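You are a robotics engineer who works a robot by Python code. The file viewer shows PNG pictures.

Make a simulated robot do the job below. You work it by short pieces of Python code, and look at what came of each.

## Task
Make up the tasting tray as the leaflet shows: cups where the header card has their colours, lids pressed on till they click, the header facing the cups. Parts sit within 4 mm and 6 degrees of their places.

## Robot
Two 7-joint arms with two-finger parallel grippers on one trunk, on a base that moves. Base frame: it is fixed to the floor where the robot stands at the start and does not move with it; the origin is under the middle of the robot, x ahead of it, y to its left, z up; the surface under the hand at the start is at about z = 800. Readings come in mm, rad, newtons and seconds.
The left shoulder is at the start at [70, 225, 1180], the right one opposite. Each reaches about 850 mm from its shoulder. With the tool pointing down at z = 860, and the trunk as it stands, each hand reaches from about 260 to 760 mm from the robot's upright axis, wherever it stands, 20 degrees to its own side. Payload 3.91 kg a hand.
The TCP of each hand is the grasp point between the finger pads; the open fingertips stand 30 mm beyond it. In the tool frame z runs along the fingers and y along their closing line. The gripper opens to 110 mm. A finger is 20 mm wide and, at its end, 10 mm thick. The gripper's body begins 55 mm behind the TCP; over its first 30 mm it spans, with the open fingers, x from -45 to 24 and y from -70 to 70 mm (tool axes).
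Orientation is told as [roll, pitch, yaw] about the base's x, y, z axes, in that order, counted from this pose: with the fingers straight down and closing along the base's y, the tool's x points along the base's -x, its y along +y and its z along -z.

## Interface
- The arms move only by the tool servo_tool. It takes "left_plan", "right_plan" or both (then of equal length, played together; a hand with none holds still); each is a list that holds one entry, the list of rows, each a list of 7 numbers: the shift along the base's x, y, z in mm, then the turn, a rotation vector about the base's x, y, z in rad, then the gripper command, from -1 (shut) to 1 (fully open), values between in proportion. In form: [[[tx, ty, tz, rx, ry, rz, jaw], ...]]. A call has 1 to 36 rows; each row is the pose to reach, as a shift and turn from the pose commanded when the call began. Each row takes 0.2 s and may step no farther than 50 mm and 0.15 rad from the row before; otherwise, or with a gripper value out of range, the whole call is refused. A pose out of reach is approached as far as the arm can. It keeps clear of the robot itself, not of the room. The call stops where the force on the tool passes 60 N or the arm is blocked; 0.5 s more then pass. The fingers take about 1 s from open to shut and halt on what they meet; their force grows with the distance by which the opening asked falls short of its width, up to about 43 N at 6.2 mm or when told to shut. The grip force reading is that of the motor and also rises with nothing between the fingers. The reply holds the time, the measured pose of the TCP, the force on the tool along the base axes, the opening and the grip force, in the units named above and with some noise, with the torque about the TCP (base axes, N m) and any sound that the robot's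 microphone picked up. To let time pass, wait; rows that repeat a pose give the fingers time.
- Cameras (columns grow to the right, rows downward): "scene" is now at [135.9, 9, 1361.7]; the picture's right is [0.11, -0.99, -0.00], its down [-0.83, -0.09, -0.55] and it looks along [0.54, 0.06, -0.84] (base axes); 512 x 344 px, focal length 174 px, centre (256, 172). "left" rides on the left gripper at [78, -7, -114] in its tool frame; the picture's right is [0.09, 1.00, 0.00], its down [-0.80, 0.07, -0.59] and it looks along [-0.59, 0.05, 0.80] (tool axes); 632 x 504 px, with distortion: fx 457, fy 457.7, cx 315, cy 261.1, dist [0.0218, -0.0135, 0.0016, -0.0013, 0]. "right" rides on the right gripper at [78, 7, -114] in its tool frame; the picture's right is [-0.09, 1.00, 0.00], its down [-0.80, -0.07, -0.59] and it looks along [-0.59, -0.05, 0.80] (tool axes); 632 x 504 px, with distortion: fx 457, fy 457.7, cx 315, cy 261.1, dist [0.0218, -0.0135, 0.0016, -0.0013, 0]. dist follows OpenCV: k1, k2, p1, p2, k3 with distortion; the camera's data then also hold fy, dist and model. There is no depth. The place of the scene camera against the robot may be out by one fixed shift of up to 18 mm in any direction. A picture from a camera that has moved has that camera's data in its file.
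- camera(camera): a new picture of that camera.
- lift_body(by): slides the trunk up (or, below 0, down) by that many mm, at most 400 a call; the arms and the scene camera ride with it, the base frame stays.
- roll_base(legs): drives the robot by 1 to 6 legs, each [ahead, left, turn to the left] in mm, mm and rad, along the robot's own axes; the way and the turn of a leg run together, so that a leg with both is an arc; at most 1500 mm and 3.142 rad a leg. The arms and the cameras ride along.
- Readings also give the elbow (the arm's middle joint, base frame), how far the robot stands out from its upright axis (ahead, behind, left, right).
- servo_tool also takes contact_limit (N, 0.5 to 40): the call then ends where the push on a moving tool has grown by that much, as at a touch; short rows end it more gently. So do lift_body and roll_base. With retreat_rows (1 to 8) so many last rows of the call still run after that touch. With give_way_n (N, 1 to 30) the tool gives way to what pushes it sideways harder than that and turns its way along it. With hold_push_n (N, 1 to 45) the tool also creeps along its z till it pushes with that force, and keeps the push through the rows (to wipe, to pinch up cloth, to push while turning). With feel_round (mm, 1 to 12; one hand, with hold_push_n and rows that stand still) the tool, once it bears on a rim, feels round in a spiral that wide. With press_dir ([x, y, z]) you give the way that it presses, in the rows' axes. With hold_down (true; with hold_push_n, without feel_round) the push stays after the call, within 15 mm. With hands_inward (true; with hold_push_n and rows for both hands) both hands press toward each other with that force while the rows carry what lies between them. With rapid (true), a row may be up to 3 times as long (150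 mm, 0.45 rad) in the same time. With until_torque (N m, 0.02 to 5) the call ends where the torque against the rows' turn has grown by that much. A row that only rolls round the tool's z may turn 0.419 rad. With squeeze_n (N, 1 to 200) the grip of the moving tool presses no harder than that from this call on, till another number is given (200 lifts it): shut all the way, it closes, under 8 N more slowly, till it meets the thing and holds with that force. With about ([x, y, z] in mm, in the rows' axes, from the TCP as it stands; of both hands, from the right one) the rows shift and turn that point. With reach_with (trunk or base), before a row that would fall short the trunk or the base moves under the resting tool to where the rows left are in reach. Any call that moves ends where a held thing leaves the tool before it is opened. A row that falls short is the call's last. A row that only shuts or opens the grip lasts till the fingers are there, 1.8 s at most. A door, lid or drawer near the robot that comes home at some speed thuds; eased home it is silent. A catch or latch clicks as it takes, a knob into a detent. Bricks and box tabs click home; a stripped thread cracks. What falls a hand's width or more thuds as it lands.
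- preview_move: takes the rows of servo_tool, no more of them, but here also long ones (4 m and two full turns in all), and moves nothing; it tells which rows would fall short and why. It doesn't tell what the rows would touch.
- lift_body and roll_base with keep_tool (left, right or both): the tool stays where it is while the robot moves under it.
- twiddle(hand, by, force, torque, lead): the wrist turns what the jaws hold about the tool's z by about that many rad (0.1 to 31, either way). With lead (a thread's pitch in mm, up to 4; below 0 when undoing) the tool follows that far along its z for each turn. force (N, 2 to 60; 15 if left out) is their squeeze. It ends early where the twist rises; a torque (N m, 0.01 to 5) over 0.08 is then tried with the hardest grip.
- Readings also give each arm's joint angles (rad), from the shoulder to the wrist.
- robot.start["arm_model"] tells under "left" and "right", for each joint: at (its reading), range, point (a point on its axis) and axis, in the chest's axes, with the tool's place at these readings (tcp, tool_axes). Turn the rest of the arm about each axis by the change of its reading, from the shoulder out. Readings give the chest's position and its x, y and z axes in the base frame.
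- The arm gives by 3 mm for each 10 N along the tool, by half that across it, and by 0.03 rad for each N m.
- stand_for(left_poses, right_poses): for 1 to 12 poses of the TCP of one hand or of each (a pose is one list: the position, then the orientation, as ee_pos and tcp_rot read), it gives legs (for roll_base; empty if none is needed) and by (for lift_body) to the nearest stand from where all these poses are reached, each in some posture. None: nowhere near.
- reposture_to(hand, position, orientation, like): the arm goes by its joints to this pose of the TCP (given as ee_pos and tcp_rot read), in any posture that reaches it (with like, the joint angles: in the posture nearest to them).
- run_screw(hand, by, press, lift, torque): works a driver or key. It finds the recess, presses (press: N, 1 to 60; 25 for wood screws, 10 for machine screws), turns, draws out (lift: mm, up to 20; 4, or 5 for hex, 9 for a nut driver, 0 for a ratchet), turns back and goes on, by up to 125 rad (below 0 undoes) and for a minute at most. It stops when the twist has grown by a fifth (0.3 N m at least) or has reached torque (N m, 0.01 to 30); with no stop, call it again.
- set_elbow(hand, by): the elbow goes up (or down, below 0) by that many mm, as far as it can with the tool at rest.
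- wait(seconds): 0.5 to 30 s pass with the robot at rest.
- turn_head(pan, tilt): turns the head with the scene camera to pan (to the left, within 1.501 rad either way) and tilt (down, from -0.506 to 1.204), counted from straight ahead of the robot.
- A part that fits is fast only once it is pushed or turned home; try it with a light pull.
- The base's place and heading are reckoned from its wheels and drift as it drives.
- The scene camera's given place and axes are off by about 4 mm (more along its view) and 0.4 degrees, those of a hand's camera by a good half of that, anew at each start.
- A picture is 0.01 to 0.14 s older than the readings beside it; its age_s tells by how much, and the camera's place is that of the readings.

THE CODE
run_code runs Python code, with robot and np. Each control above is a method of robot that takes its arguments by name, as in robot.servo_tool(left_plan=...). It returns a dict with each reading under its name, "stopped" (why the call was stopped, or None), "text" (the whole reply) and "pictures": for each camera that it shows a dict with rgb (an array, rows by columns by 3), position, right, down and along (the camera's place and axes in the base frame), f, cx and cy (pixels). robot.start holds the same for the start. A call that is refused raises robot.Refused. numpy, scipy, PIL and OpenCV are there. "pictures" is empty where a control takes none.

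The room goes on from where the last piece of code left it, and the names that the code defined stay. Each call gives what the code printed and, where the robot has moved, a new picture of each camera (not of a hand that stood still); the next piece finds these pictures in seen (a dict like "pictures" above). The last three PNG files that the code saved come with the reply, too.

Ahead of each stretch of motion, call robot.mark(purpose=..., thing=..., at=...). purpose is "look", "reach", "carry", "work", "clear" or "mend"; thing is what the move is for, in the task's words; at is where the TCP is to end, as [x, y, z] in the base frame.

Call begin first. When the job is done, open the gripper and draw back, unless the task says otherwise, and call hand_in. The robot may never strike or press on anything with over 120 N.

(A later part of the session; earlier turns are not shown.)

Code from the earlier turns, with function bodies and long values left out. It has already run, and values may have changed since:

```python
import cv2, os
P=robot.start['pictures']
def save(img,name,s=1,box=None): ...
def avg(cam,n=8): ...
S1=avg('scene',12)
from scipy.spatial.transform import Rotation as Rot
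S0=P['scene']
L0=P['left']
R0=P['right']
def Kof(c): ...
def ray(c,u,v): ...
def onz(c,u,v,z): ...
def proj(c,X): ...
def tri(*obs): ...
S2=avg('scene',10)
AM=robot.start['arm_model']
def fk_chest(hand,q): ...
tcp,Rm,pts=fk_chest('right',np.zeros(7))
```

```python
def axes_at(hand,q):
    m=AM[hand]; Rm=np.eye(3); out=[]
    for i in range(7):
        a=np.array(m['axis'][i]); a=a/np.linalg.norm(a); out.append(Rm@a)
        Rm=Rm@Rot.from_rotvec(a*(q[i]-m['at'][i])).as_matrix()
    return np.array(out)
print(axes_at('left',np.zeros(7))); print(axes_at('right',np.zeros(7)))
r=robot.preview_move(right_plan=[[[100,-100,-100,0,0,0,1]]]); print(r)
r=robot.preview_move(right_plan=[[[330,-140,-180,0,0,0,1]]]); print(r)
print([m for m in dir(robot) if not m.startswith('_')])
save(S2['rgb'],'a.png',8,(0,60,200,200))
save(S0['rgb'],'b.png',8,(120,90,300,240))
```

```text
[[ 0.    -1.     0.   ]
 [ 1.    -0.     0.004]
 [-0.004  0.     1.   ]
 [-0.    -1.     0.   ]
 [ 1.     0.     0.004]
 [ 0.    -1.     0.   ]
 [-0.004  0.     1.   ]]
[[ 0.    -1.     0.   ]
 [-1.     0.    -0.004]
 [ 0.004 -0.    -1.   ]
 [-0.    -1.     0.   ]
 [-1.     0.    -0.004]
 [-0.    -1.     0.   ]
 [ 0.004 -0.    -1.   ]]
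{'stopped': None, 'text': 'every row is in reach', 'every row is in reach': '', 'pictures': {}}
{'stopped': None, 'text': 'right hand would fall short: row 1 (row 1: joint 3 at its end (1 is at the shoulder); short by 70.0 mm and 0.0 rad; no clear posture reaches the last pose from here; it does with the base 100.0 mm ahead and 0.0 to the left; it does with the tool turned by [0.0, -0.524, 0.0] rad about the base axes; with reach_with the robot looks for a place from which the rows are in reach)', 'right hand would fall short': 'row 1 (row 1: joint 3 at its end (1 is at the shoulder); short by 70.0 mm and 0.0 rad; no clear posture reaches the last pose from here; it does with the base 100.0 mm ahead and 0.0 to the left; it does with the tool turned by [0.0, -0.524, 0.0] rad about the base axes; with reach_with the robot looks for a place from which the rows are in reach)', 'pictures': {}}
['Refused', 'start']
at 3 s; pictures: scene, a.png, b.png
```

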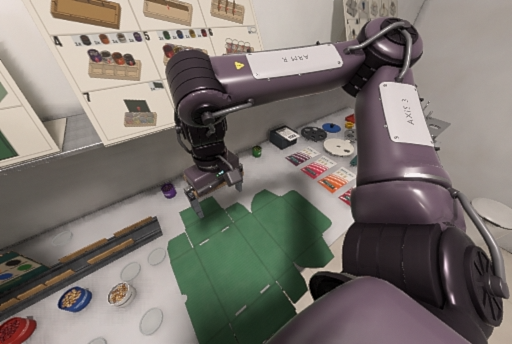

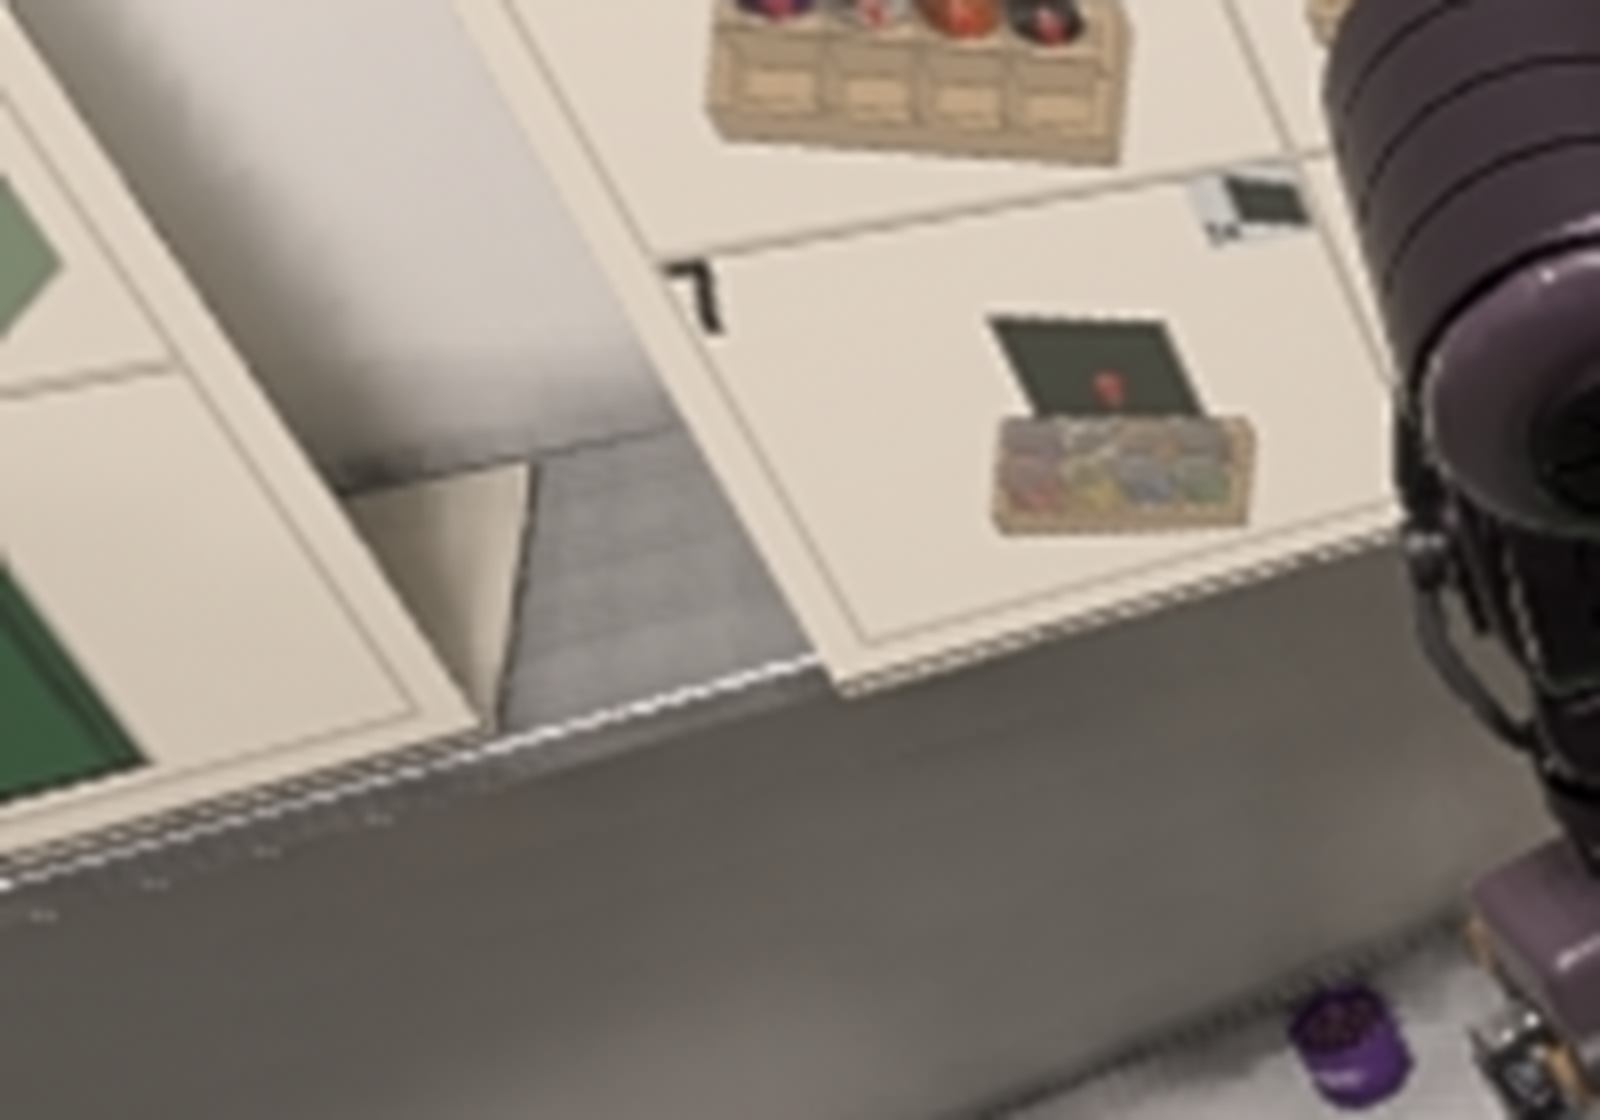

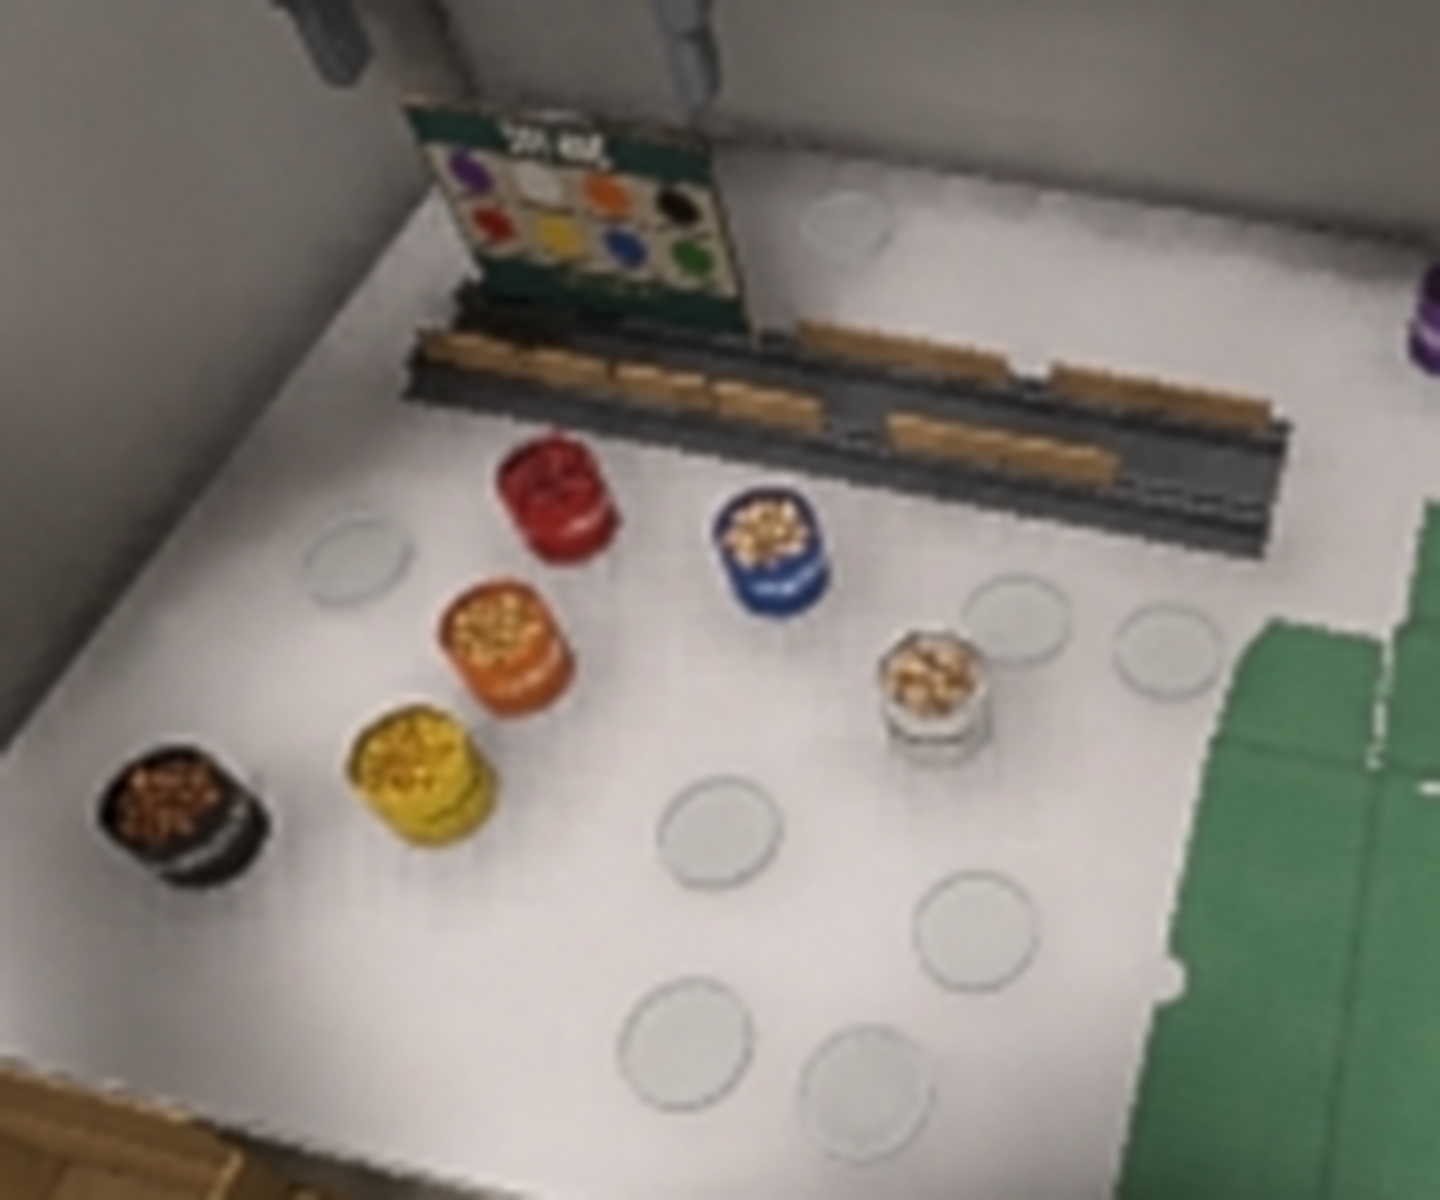

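```python
R0T=np.diag([-1.,1.,-1.])
def Rtool(rpy): return Rot.from_euler('xyz',rpy).as_matrix()@R0T
def rpy_of(Rm): return Rot.from_matrix(Rm@R0T.T).as_euler('xyz')
def Rz(a): return Rot.from_rotvec([0,0,a]).as_matrix()
def Ry(a): return Rot.from_rotvec([0,a,0]).as_matrix()
def Rx(a): return Rot.from_rotvec([a,0,0]).as_matrix()
def Ryp(yaw,fwd=0,side=0): return Rz(np.radians(yaw))@Ry(-np.radians(fwd))@Rx(np.radians(side))@R0T
def rod(a,t):
    K=np.array([[0,-a[2],a[1]],[a[2],0,-a[0]],[-a[1],a[0],0]]); return np.eye(3)+np.sin(t)*K+(1-np.cos(t))*K@K
MD={h:dict(p=np.array(AM[h]['point']),a=np.array(AM[h]['axis'])/np.linalg.norm(AM[h]['axis'],axis=1)[:,None],at=np.array(AM[h]['at']),lim=np.array(AM[h]['range']),tcp=np.array(AM[h]['tcp']),ax=np.array(AM[h]['tool_axes']).T) for h in AM}
def FK(hand,q,ch):
    m=MD[hand]; Rm=ch[1].copy(); t=ch[0].copy(); pts=[];axs=[]
    for i in range(7):
        p=m['p'][i]; pts.append(Rm@p+t); axs.append(Rm@m['a'][i])
        Ri=rod(m['a'][i],q[i]-m['at'][i]); t=Rm@(p-Ri@p)+t; Rm=Rm@Ri
    return Rm@m['tcp']+t, Rm@m['ax'], np.array(pts), np.array(axs)
def chest_of(r): return (np.array(r['chest position'],float), np.array(r['chest axes'],float).T)
def stance(x,y,th,z=1179.2):
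    Rm=Rz(np.radians(th)); return (np.array([x,y,0])+Rm@np.array([7.3,-1.8,z]), Rm@np.array([[1,0,-.0041],[0,1,0],[.0041,0,1]]).T)
def jac(hand,q,ch):
    p,Rm,pts,axs=FK(hand,q,ch)
    return p,Rm,pts,axs,np.vstack([np.cross(axs,p-pts).T/1000,axs.T])
def IK(hand,q,ch,pos,Rt,it=60,null=None,wr=0.3):
    q=np.array(q,float); lim=MD[hand]['lim']
    for k in range(it):
        p,Rm,pts,axs,J=jac(hand,q,ch)
        e=np.r_[(pos-p)/1000,wr*Rot.from_matrix(Rt@Rm.T).as_rotvec()]; J[3:]*=wr
        if np.linalg.norm(e)<2e-5 and (null is None or k>it-15): break
        free=np.ones(7,bool)
        for _ in range(3):
            Jf=J*free; Ji=Jf.T@np.linalg.inv(Jf@Jf.T+1e-4*np.eye(6)); dq=Ji@e
            if null is not None and k<it-15: dq=dq+(np.diag(free*1.)-np.linalg.pinv(Jf)@Jf)@null(q,pts,axs)
            bad=((q+dq<lim[:,0])&(q<=lim[:,0]+1e-3))|((q+dq>lim[:,1])&(q>=lim[:,1]-1e-3))
            if not (bad&free).any(): break
            free&=~bad
        s=np.abs(dq).max(); 
        if s>0.2: dq*=0.2/s
        q=np.clip(q+dq,lim[:,0],lim[:,1])
    p,Rm,pts,axs=FK(hand,q,ch)
    return q,np.linalg.norm(pos-p),np.linalg.norm(Rot.from_matrix(Rt@Rm.T).as_rotvec())
TH=np.radians(-6.8); EX=np.array([np.cos(TH),np.sin(TH),0]); EY=np.array([-np.sin(TH),np.cos(TH),0])
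def shelf_clear(pts):
    # spheres along the arm against the shelf (and the leaflet that overhangs it)
    S=[(pts[1]+(pts[3]-pts[1])*t,58) for t in np.linspace(.3,1,5)]+[(pts[3]+(pts[4]-pts[3])*t,48) for t in np.linspace(0,1,8)]+[(pts[4],55),(pts[5],50)]
    best=1e9
    for c,r in S:
        xe=578 if c@EY<80 else 600
        dx=xe-c@EX; dz=1147-c[2]
        d=(np.hypot(dx,dz) if dx>0 and dz>0 else max(dx,dz))-r
        best=min(best,d)
    return best
def lowwrist(q,pts,axs):
    g=np.array([np.cross(axs[i],pts[4]-pts[i])[2] if i<4 else 0 for i in range(7)])/1000
    return -3*g
def report(ch,T):
    for n,(p,Rt) in T.items():
        S=ch[0]+ch[1]@np.array([65,225,0]); d=np.array(p)-S; az=np.arctan2(d[1],d[0])-np.arctan2(ch[1][1,0],ch[1][0,0])
        e=0.9; q0=[np.arctan2(np.sin(e)*np.cos(az),np.cos(e)),np.arcsin(np.sin(e)*np.sin(az)),az,1.0,0,-1.6,0]
        q,ep,er=IK('left',q0,ch,np.array(p,float),Rt,it=80,null=lowwrist)
        _,_,pts,_=FK('left',q,ch)
        print('%-8s'%n,'err %.1f %.3f'%(ep,er),'q',np.round(q,2),'elbow',np.round(pts[3]),'J5z %.0f'%pts[4][2],'shelf %.0f'%shelf_clear(pts))
T={'trayFR':([720,-430,885],Ryp(-52)),'trayFL':([745,-250,885],Ryp(-52)),'trayNL':([680,-255,885],Ryp(-52)),'trayC':([700,-335,885],Ryp(-7)),
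'green':([693,-606,855],Ryp(-48,22)),'purple':([752,-134,855],Ryp(0)),'farlid':([789,227,831],Ryp(30,12)),'black':([359,433,855],Ryp(70)),'lidL':([530,434,831],Ryp(60)),
'lid2':([284,115,831],Ryp(70)),'lid3':([350,75,831],Ryp(50)),'lid1':([295,192,831],Ryp(70)),'short':([680,160,870],Ryp(-7)),'header':([690,290,960],Ryp(-7,0,45)),'headT':([770,-380,965],Ryp(-7,0,-45)),'headT2':([780,-290,965],Ryp(-7,0,45))}
report(stance(0,-190,-50),T)
print(); report(stance(0,0,0),{'long':([630,310,875],Ryp(-7)),'view':([520,310,890],Ryp(-7,0))})
```

```text
trayFR   err 0.0 0.000 q [ 0.88  0.22  0.24  0.92 -0.19 -1.82 -0.18] elbow [ 424. -237. 1008.] J5z 1057 shelf 22
trayFL   err 0.0 0.000 q [ 0.73  0.3   0.77  1.16 -0.81 -2.01 -0.04] elbow [ 423. -189.  978.] J5z 1043 shelf 22
trayNL   err 10.0 0.032 q [ 0.43  0.21  0.55  1.56 -0.12 -2.01 -0.51] elbow [ 362. -159.  922.] J5z 1032 shelf 31
trayC    err 0.0 0.000 q [ 0.6   0.35  0.12  1.29  0.53 -2.   -0.05] elbow [ 412. -169.  960.] J5z 1044 shelf 22
green    err 0.0 0.000 q [ 0.98  0.05  0.04  0.64 -0.01 -1.24 -0.02] elbow [ 397. -292. 1030.] J5z 1027 shelf 65
purple   err 0.0 0.000 q [ 0.45  0.43  0.72  1.29 -0.01 -1.91  0.07] elbow [ 406. -114.  945.] J5z 1020 shelf 52
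farlid   err 0.0 0.000 q [ 0.25  0.95  1.26  0.62  0.   -1.39  0.  ] elbow [ 442.   27. 1027.] J5z 1015 shelf 77
black    err 0.0 0.000 q [-0.43  0.54  2.31  1.19 -0.03 -1.87 -0.07] elbow [270.  95. 958.] J5z 1023 shelf 262
lidL     err 0.0 0.000 q [-0.46  0.89  2.14  0.63  0.   -1.61  0.  ] elbow [ 349.  122. 1028.] J5z 1018 shelf 128
lid2     err 0.0 0.000 q [ 0.22 -0.4   2.15  2.42  0.08 -1.97 -0.08] elbow [ 172. -206.  901.] J5z 992 shelf 301
lid3     err 0.0 0.000 q [ 0.55 -0.22  2.26  2.42 -0.76 -2.    0.18] elbow [ 273. -245.  921.] J5z 989 shelf 240
lid1     err 2.8 0.011 q [ 0.1  -0.14  2.19  2.19  0.   -2.01 -0.09] elbow [ 210. -133.  880.] J5z 986 shelf 298
short    err 0.0 0.000 q [ 0.31  0.64  1.57  1.24 -0.8  -2.01 -0.07] elbow [412. -30. 962.] J5z 1028 shelf 37
header   err 0.0 0.000 q [-0.37  0.91  0.94  1.19  1.26 -1.62 -1.43] elbow [ 373.   96. 1015.] J5z 1039 shelf 3
headT    err 0.0 0.000 q [ 1.17  0.39  1.31  0.57 -1.36 -1.83  1.17] elbow [ 479. -210. 1078.] J5z 1038 shelf -2
headT2   err 0.0 0.000 q [ 1.31  0.47 -0.32  0.3  -0.8  -2.01  1.1 ] elbow [ 489. -222. 1128.] J5z 1120 shelf -28

long     err 0.0 0.000 q [ 0.75  0.07  0.23  1.14 -0.34 -1.9  -0.02] elbow [290. 250. 974.] J5z 1041 shelf 33
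view     err 20.2 0.064 q [ 0.34  0.09  0.15  1.72  0.07 -2.01 -0.36] elbow [192. 252. 905.] J5z 1024 shelf 105
at 3 s; pictures: none, as the robot has not moved
```

```python
np.set_printoptions(precision=2,suppress=True,linewidth=170)
L0=avg('left',8); R0=avg('right',8)
save(L0['rgb'],'a.png',4,(240,110,540,330))
for n,a,b in [('R end',(638,381),(261,151)),('s1',(523,385),(323.5,165)),('s2',(415,388),(380,176.5)),('s3',(315,392),(434.5,188))]:
    print(n,tri((S1,60+a[0]/6,260+a[1]/6),(L0,*b)))
st=robot.start; ch=chest_of(st); q=np.array(st['left_joint angles'])
def slerp(Ra,Rb,t): return Rot.from_rotvec(Rot.from_matrix(Rb@Ra.T).as_rotvec()*t).as_matrix()@Ra
p0,Ra,_,_=FK('left',q,ch); print(p0)
p1=np.array([510,310,935.]);Rb=Ryp(-7,20)
for t in np.linspace(0,1,9)[1:]:
    q,ep,er=IK('left',q,ch,p0+(p1-p0)*t,slerp(Ra,Rb,t)); pts=FK('left',q,ch)[2]; print(q,round(ep,1),pts[3],round(shelf_clear(pts)))
def elbowdown(q,pts,axs):
    g=np.array([np.cross(axs[i],pts[3]-pts[i])[2] if i<3 else 0 for i in range(7)])/1000
    return -.5*g
for k in range(12):
    q,ep,er=IK('left',q,ch,p1,Rb,it=22,null=elbowdown); pts=FK('left',q,ch)[2]; print('e',q,round(ep,1),pts[3],round(shelf_clear(pts)))
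print('wall', onz(S0,350/3,565/3,800), onz(S0,530/3,335/3,800), onz(S1,365/3,820/3,800), onz(S1,840/3,815/3,800))
```

```text
R end (array([627.72, 203.27, 825.94]), [array([ 0.5, -0.8]), array([ 1.3, -1.8])])
s1 (array([634.38, 261.63, 827.98]), [array([ 0.9, -1.2]), array([ 2.3, -2.7])])
s2 (array([639.52, 315.37, 830.89]), [array([ 1.3, -1.3]), array([ 3.1, -3.1])])
s3 (array([651.81, 371.81, 821.74]), [array([ 1.4, -1.1]), array([ 3.2, -2.4])])
[ 532.68  244.31 1106.7 ]
[ 2.38  0.62 -2.26  1.55 -1.4   0.6   2.33] 0.0 [ 254.91  385.99 1353.73] 62
[ 2.37  0.69 -2.27  1.63 -1.33  0.52  2.36] 0.0 [ 247.62  404.74 1342.59] 74
[ 2.36  0.76 -2.28  1.71 -1.28  0.43  2.37] 0.0 [ 240.23  421.26 1330.99] 86
[ 2.34  0.83 -2.3   1.78 -1.22  0.34  2.37] 0.0 [ 232.65  436.02 1318.96] 98
[ 2.33  0.89 -2.32  1.83 -1.16  0.25  2.36] 0.0 [ 224.83  449.33 1306.52] 110
[ 2.31  0.95 -2.35  1.88 -1.11  0.16  2.34] 0.0 [ 216.69  461.37 1293.66] 122
[ 2.29  1.01 -2.39  1.92 -1.04  0.08  2.3 ] 0.0 [ 208.15  472.28 1280.4 ] 134
[ 2.26  1.07 -2.42  1.94 -0.98 -0.01  2.25] 0.0 [ 199.15  482.09 1266.83] 148
e [ 2.1   1.14 -2.2   1.93 -1.08 -0.06  2.2 ] 0.0 [ 197.32  490.57 1240.04] 148
e [ 1.95  1.18 -2.01  1.92 -1.15 -0.09  2.17] 0.0 [ 196.49  494.73 1220.14] 148
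e [ 1.8   1.2  -1.83  1.91 -1.21 -0.13  2.15] 0.0 [ 196.13  496.85 1203.94] 148
e [ 1.67  1.2  -1.67  1.9  -1.26 -0.16  2.13] 0.0 [ 196.06  497.79 1189.59] 148
e [ 1.53  1.21 -1.5   1.9  -1.31 -0.19  2.11] 0.0 [ 196.2   497.89 1175.89] 148
e [ 1.4   1.2  -1.34  1.89 -1.35 -0.22  2.09] 0.0 [ 196.57  497.18 1161.92] 148
e [ 1.26  1.18 -1.17  1.88 -1.41 -0.26  2.08] 0.0 [ 197.25  495.44 1146.65] 148
e [ 1.12  1.15 -0.99  1.87 -1.47 -0.3   2.06] 0.0 [ 198.39  492.24 1129.34] 148
e [ 1.12  1.15 -0.99  1.87 -1.47 -0.3   2.06] 0.0 [ 198.39  492.24 1129.35] 148
e [ 1.12  1.15 -0.99  1.87 -1.47 -0.3   2.06] 0.0 [ 198.39  492.24 1129.35] 148
e [ 1.12  1.15 -0.99  1.87 -1.47 -0.3   2.06] 0.0 [ 198.39  492.24 1129.35] 148
e [ 1.12  1.15 -0.99  1.87 -1.47 -0.3   2.06] 0.0 [ 198.39  492.24 1129.35] 148
wall [373.44 544.27 800.  ] [811.62 481.72 800.  ] [894.85 482.47 800.  ] [ 797.42 -223.4   800.  ]
at 3 s; pictures: a.png
```

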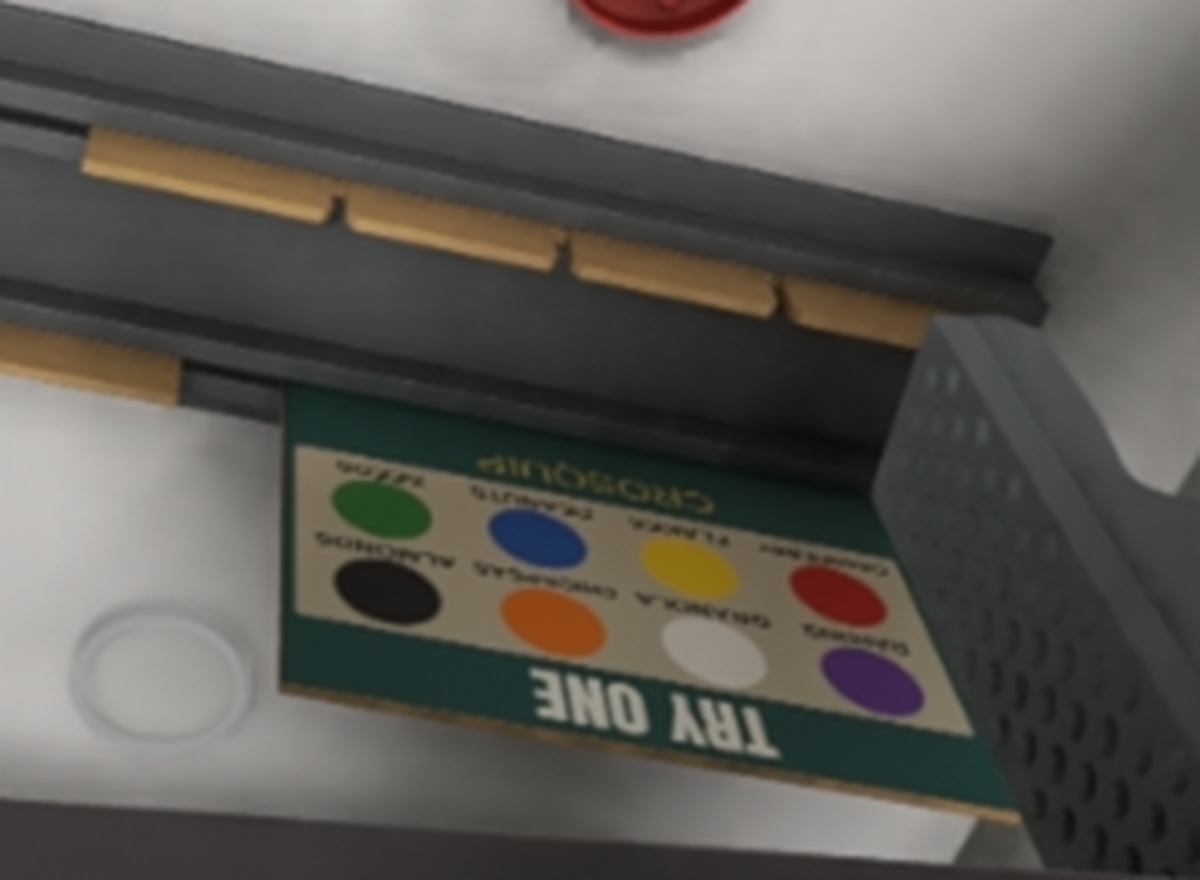

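```python
for uv in [(150,570),(10,500),(280,635)]:
    X=onz(S0,uv[0]/3,uv[1]/3,0); print('floor line',X,X@EX,X@EY)
# wall corner: vertical line seen in S0 and S1
for c,uvs in ((S1,[(160,20),(255,390),(345,800)]),(S0,[(505,235),(535,300)])):
    for u,v in uvs:
        d=ray(c,u/3,v/3); print(np.degrees(np.arctan2(d[1],d[0])),c['position'])
X=onz(S1,840/3,812/3,800); print('back',X@EX); X=onz(S1,365/3,820/3,800); print(X@EX,X@EY)
save(S1['rgb'],'a.png',10,(40,205,160,275))
save(S1['rgb'],'b.png',12,(195,190,275,245))
for p1,pit in (([520,280,915.],35),([540,290,900.],30),([540,290,930.],40)):
    print(p1,pit)
    q=np.array(st['left_joint angles']); p1=np.array(p1); Rb=Ryp(-7,pit)
    for t in np.linspace(0,1,9)[1:]:
        q,ep,er=IK('left',q,ch,p0+(p1-p0)*t,slerp(Ra,Rb,t))
    for k in range(26):
        q,ep,er=IK('left',q,ch,p1,Rb,it=22,null=elbowdown); pts=FK('left',q,ch)[2]
        if k%3==0: print('e',q,round(ep,1),pts[3],round(shelf_clear(pts)))
```

```text
floor line [ 631.36 1876.94    0.  ] 404.6832555101485 1938.4937223266365
floor line [ 810.92 2505.88    0.  ] 508.50847144489734 2584.2636024817048
floor line [ 489.12 1378.72    0.  ] 322.43568656047984 1426.9320341038729
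35.33757603586289 [ 166.6  -16.9 1436.5]
34.997408103437046 [ 166.6  -16.9 1436.5]
35.49646999083816 [ 166.6  -16.9 1436.5]
33.19678666237823 [ 135.9    9.  1361.7]
32.95252679842256 [ 135.9    9.  1361.7]
back 823.9343780647938
831.4287182264318 585.0253103614958
[520, 280, 915.0] 35
e [ 2.01  1.22 -2.24  2.07 -0.78 -0.36  2.16] 0.0 [ 182.64  501.03 1218.4 ] 188
e [ 1.61  1.28 -1.77  2.06 -0.9  -0.41  2.09] 0.0 [ 174.36  506.95 1179.16] 188
e [ 1.25  1.29 -1.37  2.05 -0.98 -0.45  2.04] 0.0 [ 169.43  507.32 1151.26] 188
e [ 0.87  1.24 -0.92  2.04 -1.08 -0.51  1.98] 0.0 [ 164.34  503.32 1116.04] 188
e [ 0.39  0.93 -0.24  2.   -1.38 -0.71  1.82] 0.0 [ 158.47  461.64 1016.47] 188
e [ 0.35  0.82 -0.13  1.99 -1.47 -0.77  1.78] 0.0 [160.   441.62 991.39] 188
e [ 0.35  0.82 -0.13  1.99 -1.47 -0.77  1.78] 0.0 [160.   441.62 991.39] 188
e [ 0.35  0.82 -0.13  1.99 -1.47 -0.77  1.78] 0.0 [160.   441.62 991.39] 188
e [ 0.35  0.82 -0.13  1.99 -1.47 -0.77  1.78] 0.0 [160.   441.62 991.39] 188
[540, 290, 900.0] 30
e [ 1.95  1.13 -2.21  1.93 -0.82 -0.25  2.16] 0.0 [ 207.95  488.75 1222.19] 160
e [ 1.51  1.2  -1.66  1.91 -0.98 -0.34  2.06] 0.0 [ 197.53  497.14 1170.05] 160
e [ 1.09  1.18 -1.16  1.89 -1.11 -0.43  1.98] 0.0 [ 190.9   495.11 1126.3 ] 160
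e [ 0.62  0.99 -0.52  1.85 -1.34 -0.6   1.85] 0.0 [ 184.59  470.93 1049.87] 160
e [ 0.5   0.85 -0.29  1.83 -1.47 -0.72  1.78] 0.0 [ 185.03  446.23 1011.4 ] 159
e [ 0.5   0.85 -0.29  1.83 -1.47 -0.72  1.78] 0.0 [ 185.03  446.23 1011.4 ] 159
e [ 0.5   0.85 -0.29  1.83 -1.47 -0.72  1.78] 0.0 [ 185.03  446.23 1011.4 ] 159
e [ 0.5   0.85 -0.29  1.83 -1.47 -0.72  1.78] 0.0 [ 185.03  446.23 1011.4 ] 159
e [ 0.5   0.85 -0.29  1.83 -1.47 -0.72  1.78] 0.0 [ 185.03  446.23 1011.4 ] 159
[540, 290, 930.0] 40
e [ 2.03  1.25 -2.25  2.05 -0.7  -0.38  2.09] 0.0 [ 173.48  504.85 1216.37] 181
e [ 1.65  1.31 -1.82  2.04 -0.79 -0.42  2.02] 0.0 [ 166.24  509.8  1182.41] 181
e [ 1.33  1.32 -1.45  2.04 -0.86 -0.45  1.98] 0.0 [ 162.09  510.47 1159.44] 181
e [ 1.    1.3  -1.07  2.03 -0.93 -0.49  1.93] 0.0 [ 158.19  508.78 1134.01] 181
e [ 0.56  1.17 -0.54  2.01 -1.07 -0.57  1.83] 0.0 [ 152.53  496.9  1081.32] 181
e [ 0.3   0.64  0.06  1.95 -1.47 -0.88  1.57] 0.0 [159.31 406.02 956.61] 181
e [ 0.3   0.64  0.06  1.95 -1.47 -0.88  1.57] 0.0 [159.31 406.02 956.61] 181
e [ 0.3   0.64  0.06  1.95 -1.47 -0.88  1.57] 0.0 [159.31 406.02 956.61] 181
e [ 0.3   0.64  0.06  1.95 -1.47 -0.88  1.57] 0.0 [159.31 406.02 956.61] 181
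at 3 s; pictures: a.png, b.png
```

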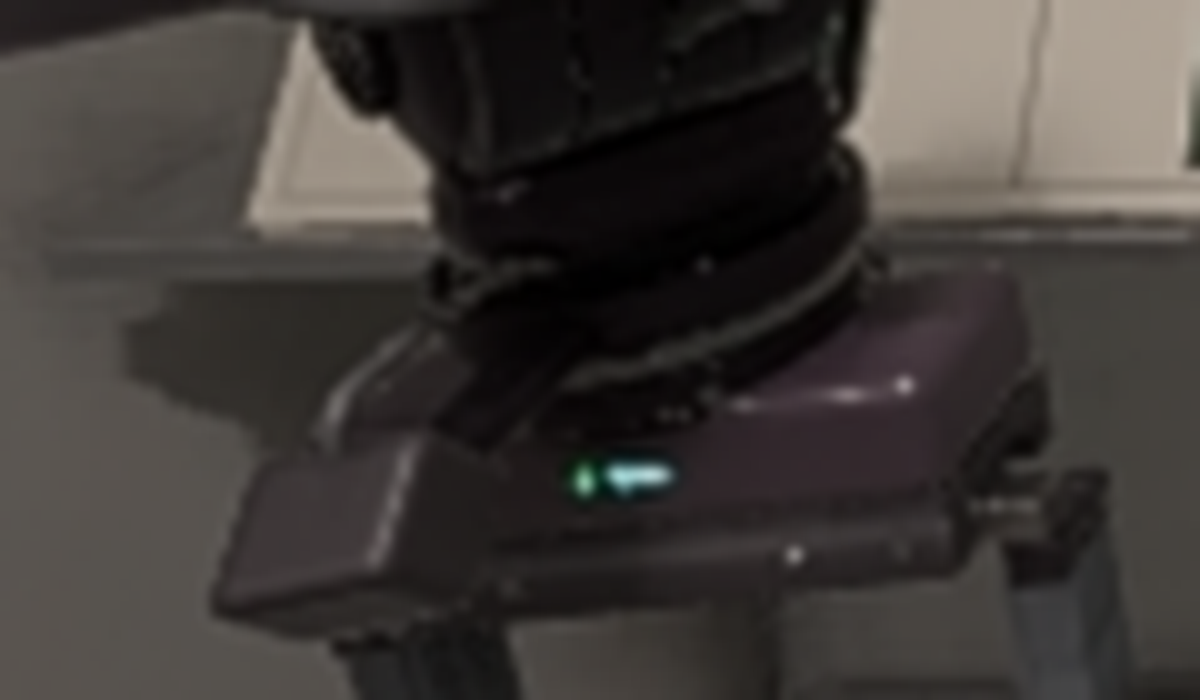

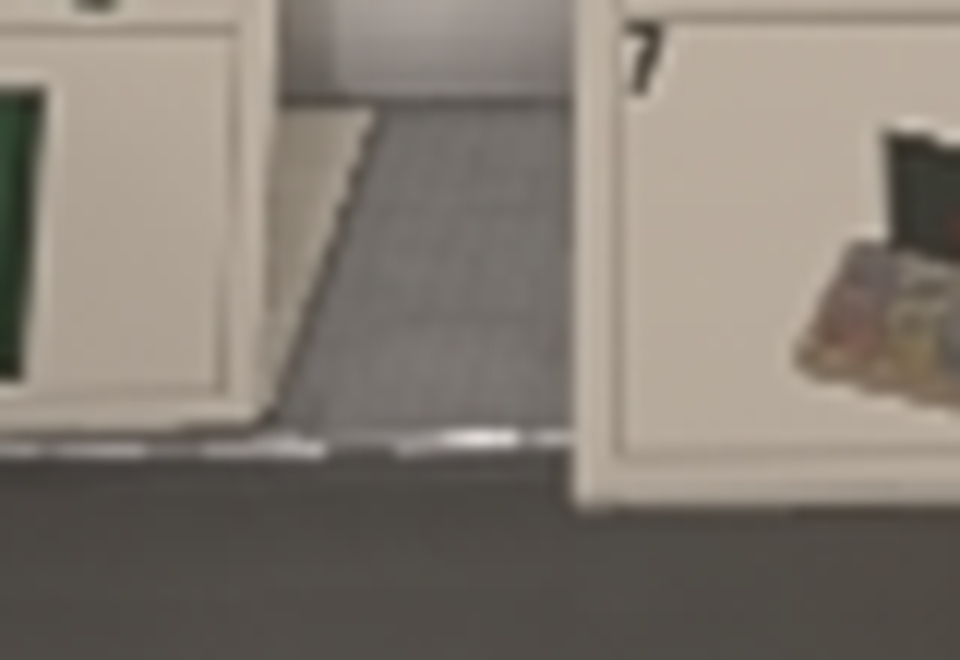

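```python
def self_clear(pts,ch):
    best=1e9
    for c,r in [(pts[1]+(pts[3]-pts[1])*t,55) for t in (.6,.8,1)]+[(pts[3]+(pts[4]-pts[3])*t,45) for t in (.33,.66,1)]:
        b=ch[1].T@(c-ch[0]); d=np.maximum(np.abs(b-[0,0,-200])-[130,140,300],0); best=min(best,np.linalg.norm(d)-r)
    return best
def track(q,ch,pa,Ra,pb,Rb,n=10,null=None):
    worst=0; sc=1e9; se=1e9; ez=1e9
    for t in np.linspace(0,1,n+1)[1:]:
        q,ep,er=IK('left',q,ch,pa+(pb-pa)*t,slerp(Ra,Rb,t),it=25 if null is None else 18,null=null)
        pts=FK('left',q,ch)[2]; worst=max(worst,ep+er*300); sc=min(sc,shelf_clear(pts)); se=min(se,self_clear(pts,ch)); ez=min(ez,pts[3][2])
    return q,worst,sc,se,ez
def seedq(ch,p,Rt):
    S=ch[0]+ch[1]@np.array([65,225,0]); d=np.array(p)-S; az=np.arctan2(d[1],d[0])-np.arctan2(ch[1][1,0],ch[1][0,0])
    e=0.9; q0=[np.arctan2(np.sin(e)*np.cos(az),np.cos(e)),np.arcsin(np.sin(e)*np.sin(az)),az,1.0,0,-1.6,0]
    return IK('left',q0,ch,np.array(p,float),Rt,it=40)
SRC={'lid2':([284,115,831],50),'lid3':([350,75,831],40),'lid1':([295,192,831],50),'black':([359,433,850],60),'lidL':([530,434,831],50),'white':([470,110,850],30),'farlid':([789,227,831],30),'green':([693,-606,850],-48)}
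for sx,sy,th in [(0,-190,-50),(10,-230,-40),(20,-270,-30),(20,-300,-20)]:
  for tilt in (0,15):
    ch=stance(sx,sy,th); print('stance',sx,sy,th,'tilt',tilt,'S',(ch[0]+ch[1]@[65,225,0])[:2])
    pt=np.array([720,-400,880.]); Rt=Ryp(-52,tilt); q0,e,_=seedq(ch,pt,Rt)
    for n,(p,yaw) in SRC.items():
        p=np.array(p,float); Rs=Ryp(yaw,tilt)
        q,w,sc,se,ez=track(q0,ch,pt,Rt,p,Rs); el=FK('left',q,ch)[2][3]
        q2,w2,sc2,se2,ez2=track(q,ch,p,Rs,pt,Rt)
        print('  %-7s err %.0f/%.0f shelf %.0f/%.0f self %.0f'%(n,w,w2,sc,sc2,se),q,np.round(el))
```

```text
stance 0 -190 -50 tilt 0 S [ 217.45 -101.91]
  lid2    err 40/36 shelf 32/27 self -55 [-0.8  -0.4   1.05  2.37  1.47 -2.01 -0.73] [ 14. -17. 975.]
  lid3    err 34/34 shelf 32/27 self -55 [-0.51 -0.4   1.21  2.41  0.9  -2.01 -0.5 ] [ 56. -64. 929.]
  lid1    err 36/36 shelf 32/27 self -55 [ 0.1  -0.14  2.19  2.19  0.   -2.01 -0.44] [ 210. -133.  880.]
  black   err 43/43 shelf 30/27 self 33 [-0.43  0.53  2.3   1.19  0.   -1.86 -0.27] [269.  94. 957.]
  lidL    err 22/22 shelf 32/27 self 71 [-0.46  0.9   2.13  0.63  0.09 -1.6  -0.25] [ 351.  121. 1029.]
  white   err 37/38 shelf 30/27 self 6 [ 0.05 -0.1   1.62  2.15 -0.1  -2.01 -0.13] [ 219. -119.  879.]
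  farlid  err 34/0 shelf 29/18 self 93 [ 0.49  1.27  1.07  0.03 -0.02 -1.34  0.02] [ 468.   53. 1121.]
  green   err 50/36 shelf -1/-1 self 92 [ 1.35  0.06  0.01  0.03  0.   -1.36 -0.02] [ 422. -317. 1134.]
stance 0 -190 -50 tilt 15 S [ 217.45 -101.91]
  lid2    err 55/29 shelf 38/34 self -55 [-0.73 -0.4   1.14  2.42  1.47 -1.92 -0.77] [ 24. -27. 962.]
  lid3    err 6/5 shelf 38/34 self -55 [-0.65 -0.4   0.96  2.49  1.47 -1.75 -0.82] [ 35. -43. 948.]
  lid1    err 4/0 shelf 38/34 self -55 [-0.42 -0.34  1.61  2.22  1.47 -1.96 -1.21] [ 78. -64. 916.]
  black   err 0/0 shelf 37/34 self 1 [-0.28  0.43  2.25  1.42  0.28 -1.68 -0.54] [269.  54. 928.]
  lidL    err 0/0 shelf 38/34 self 49 [-0.25  0.69  2.05  1.02  0.13 -1.5  -0.33] [334.  79. 970.]
  white   err 0/0 shelf 37/34 self -22 [-0.02 -0.22  1.53  2.28  0.22 -1.81 -0.35] [ 179. -126.  882.]
  farlid  err 0/0 shelf 38/34 self 71 [ 0.25  0.89  1.28  0.72  0.09 -1.37 -0.08] [ 436.   19. 1012.]
  green   err 0/0 shelf 35/34 self 72 [ 1.21  0.06  0.03  0.24 -0.   -1.2  -0.02] [ 416. -311. 1094.]
stance 10 -230 -40 tilt 0 S [ 208.86 -105.49]
  lid2    err 36/36 shelf 32/27 self -55 [-0.52 -0.4   1.28  2.36  1.01 -2.01 -0.67] [ 41. -94. 931.]
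  lid3    err 33/33 shelf 32/27 self -55 [-0.3  -0.4   1.3   2.4   0.48 -1.99 -0.36] [  85. -130.  907.]
  lid1    err 36/36 shelf 32/27 self -55 [ 0.06 -0.14  1.99  2.17  0.   -2.01 -0.42] [ 202. -130.  880.]
  black   err 42/42 shelf 30/27 self 36 [-0.33  0.62  2.1   1.15  0.   -1.85 -0.25] [264.  94. 961.]
  lidL    err 19/19 shelf 32/27 self 70 [-0.24  1.02  1.85  0.52  0.13 -1.56 -0.27] [ 350.  123. 1044.]
  white   err 37/37 shelf 30/27 self 13 [ 0.04 -0.08  1.43  2.12 -0.11 -2.01 -0.12] [ 218. -117.  879.]
  farlid  err 48/0 shelf 32/27 self 80 [ 0.65  1.07  0.87  0.26  0.03 -1.43 -0.02] [ 452.   44. 1084.]
  green   err 54/39 shelf -2/-28 self 72 [ 1.24 -0.1  -0.03  0.23  0.   -1.45 -0.04] [ 410. -315. 1102.]
stance 10 -230 -40 tilt 15 S [ 208.86 -105.49]
  lid2    err 20/20 shelf 38/34 self -55 [-0.61 -0.4   1.14  2.43  1.47 -1.85 -0.96] [ 26. -83. 942.]
  lid3    err 10/0 shelf 38/34 self -55 [-0.55 -0.4   0.95  2.48  1.26 -1.71 -0.8 ] [ 38. -93. 932.]
  lid1    err 0/0 shelf 38/34 self -55 [-0.29 -0.28  1.59  2.24  1.18 -1.88 -1.1 ] [ 105. -100.  897.]
  black   err 0/0 shelf 37/34 self 6 [-0.2   0.49  2.06  1.39  0.25 -1.67 -0.5 ] [264.  54. 931.]
  lidL    err 0/0 shelf 38/34 self 45 [-0.11  0.76  1.81  0.97  0.12 -1.48 -0.31] [330.  80. 976.]
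  white   err 0/0 shelf 37/34 self -11 [-0.05 -0.18  1.36  2.25  0.19 -1.81 -0.32] [ 180. -126.  881.]
  farlid  err 0/0 shelf 38/34 self 59 [ 0.49  0.88  0.99  0.62  0.07 -1.33 -0.07] [ 436.   20. 1027.]
  green   err 2/0 shelf 25/-34 self 58 [ 1.28 -0.1  -0.02  0.12  0.   -1.14 -0.04] [ 414. -316. 1113.]
stance 20 -270 -30 tilt 0 S [ 194.21 -112.85]
  lid2    err 35/35 shelf 32/27 self -55 [-0.25 -0.37  1.44  2.36  0.48 -2.01 -0.49] [  92. -156.  900.]
  lid3    err 32/32 shelf 32/27 self -54 [-0.18 -0.35  1.28  2.37  0.19 -1.99 -0.25] [ 111. -162.  895.]
  lid1    err 35/36 shelf 32/27 self -41 [ 0.02 -0.11  1.78  2.14  0.   -2.01 -0.38] [ 190. -127.  879.]
  black   err 40/40 shelf 30/27 self 39 [-0.2   0.71  1.88  1.08  0.   -1.82 -0.23] [257.  94. 971.]
  lidL    err 13/13 shelf 32/27 self 58 [ 0.1   1.23  1.48  0.17  0.06 -1.41 -0.2 ] [ 348.  133. 1099.]
  white   err 35/35 shelf 30/27 self 29 [-0.04  0.    1.16  2.06  0.09 -2.01 -0.2 ] [200. -94. 879.]
  farlid  err 73/11 shelf 19/27 self 68 [ 0.86  0.97  0.62  0.23  0.   -1.41  0.01] [ 435.   42. 1088.]
  green   err 61/46 shelf 1/1 self 55 [ 1.23 -0.25 -0.09  0.23  0.   -1.44 -0.06] [ 398. -320. 1102.]
stance 20 -270 -30 tilt 15 S [ 194.21 -112.85]
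  lid2    err 6/6 shelf 38/34 self -48 [-0.58 -0.32  1.03  2.42  1.46 -1.81 -1.02] [  25. -105.  932.]
  lid3    err 0/0 shelf 38/34 self -55 [-0.44 -0.39  0.96  2.47  0.9  -1.69 -0.64] [  48. -144.  919.]
  lid1    err 0/0 shelf 38/34 self -55 [-0.13 -0.23  1.57  2.24  0.78 -1.81 -0.9 ] [ 137. -137.  885.]
  black   err 0/0 shelf 37/34 self 14 [-0.1   0.56  1.85  1.34  0.2  -1.65 -0.44] [255.  54. 937.]
  lidL    err 0/0 shelf 38/34 self 37 [ 0.07  0.82  1.55  0.87  0.1  -1.43 -0.27] [323.  83. 991.]
  white   err 0/0 shelf 37/34 self 5 [-0.04 -0.12  1.19  2.2   0.14 -1.81 -0.28] [ 180. -126.  879.]
  farlid  err 0/0 shelf 38/34 self 48 [ 0.82  0.89  0.65  0.35  0.06 -1.22 -0.05] [ 438.   23. 1068.]
  green   err 9/0 shelf 35/34 self 46 [ 1.21 -0.24 -0.07  0.23  0.01 -1.19 -0.07] [ 400. -316. 1096.]
stance 20 -300 -20 tilt 0 S [ 164.28 -114.99]
  lid2    err 32/32 shelf 32/27 self -49 [-0.17 -0.29  1.32  2.32  0.21 -2.01 -0.3 ] [ 100. -165.  890.]
  lid3    err 29/29 shelf 32/27 self -28 [-0.16 -0.26  1.09  2.31  0.07 -2.01 -0.12] [ 109. -157.  887.]
  lid1    err 32/32 shelf 32/27 self -18 [-0.   -0.07  1.52  2.09  0.   -2.01 -0.3 ] [ 164. -117.  879.]
  black   err 34/34 shelf 30/27 self 43 [-0.01  0.78  1.56  1.01  0.08 -1.79 -0.24] [240.  98. 981.]
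  lidL    err 35/0 shelf 32/27 self 52 [ 0.5   1.14  1.05  0.23  0.03 -1.43 -0.14] [ 317.  127. 1088.]
  white   err 31/31 shelf 30/27 self 40 [ 0.01  0.08  0.94  1.97  0.1  -2.01 -0.16] [192. -81. 882.]
  farlid  err 91/46 shelf 24/27 self 63 [ 1.14  0.85  0.33  0.08 -0.   -1.33  0.03] [ 415.   39. 1116.]
  green   err 81/72 shelf 1/-22 self 42 [ 1.32 -0.4  -0.1   0.06  0.   -1.35 -0.1 ] [ 379. -320. 1131.]
stance 20 -300 -20 tilt 15 S [ 164.28 -114.99]
  lid2    err 0/0 shelf 38/34 self -55 [-0.36 -0.38  1.07  2.42  0.84 -1.71 -0.68] [  46. -172.  909.]
  lid3    err 0/0 shelf 38/34 self -55 [-0.31 -0.4   0.97  2.43  0.33 -1.67 -0.3 ] [  60. -185.  907.]
  lid1    err 0/0 shelf 38/34 self -55 [-0.03 -0.21  1.46  2.22  0.37 -1.77 -0.6 ] [ 143. -154.  882.]
  black   err 0/0 shelf 37/34 self 23 [ 0.03  0.6   1.59  1.29  0.14 -1.63 -0.34] [234.  57. 943.]
  lidL    err 0/0 shelf 38/34 self 32 [ 0.33  0.87  1.22  0.71  0.07 -1.37 -0.2 ] [ 307.   91. 1013.]
  white   err 0/0 shelf 37/34 self 24 [-0.02 -0.05  0.98  2.12  0.09 -1.81 -0.19] [ 170. -114.  879.]
  farlid  err 33/0 shelf 38/34 self 44 [ 1.01  0.79  0.39  0.24 -0.02 -1.16  0.05] [ 412.   28. 1086.]
  green   err 32/18 shelf 19/19 self 41 [ 1.2  -0.38 -0.11  0.23  0.01 -1.18 -0.11] [ 375. -313. 1097.]
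at 3 s; pictures: none, as the robot has not moved
```

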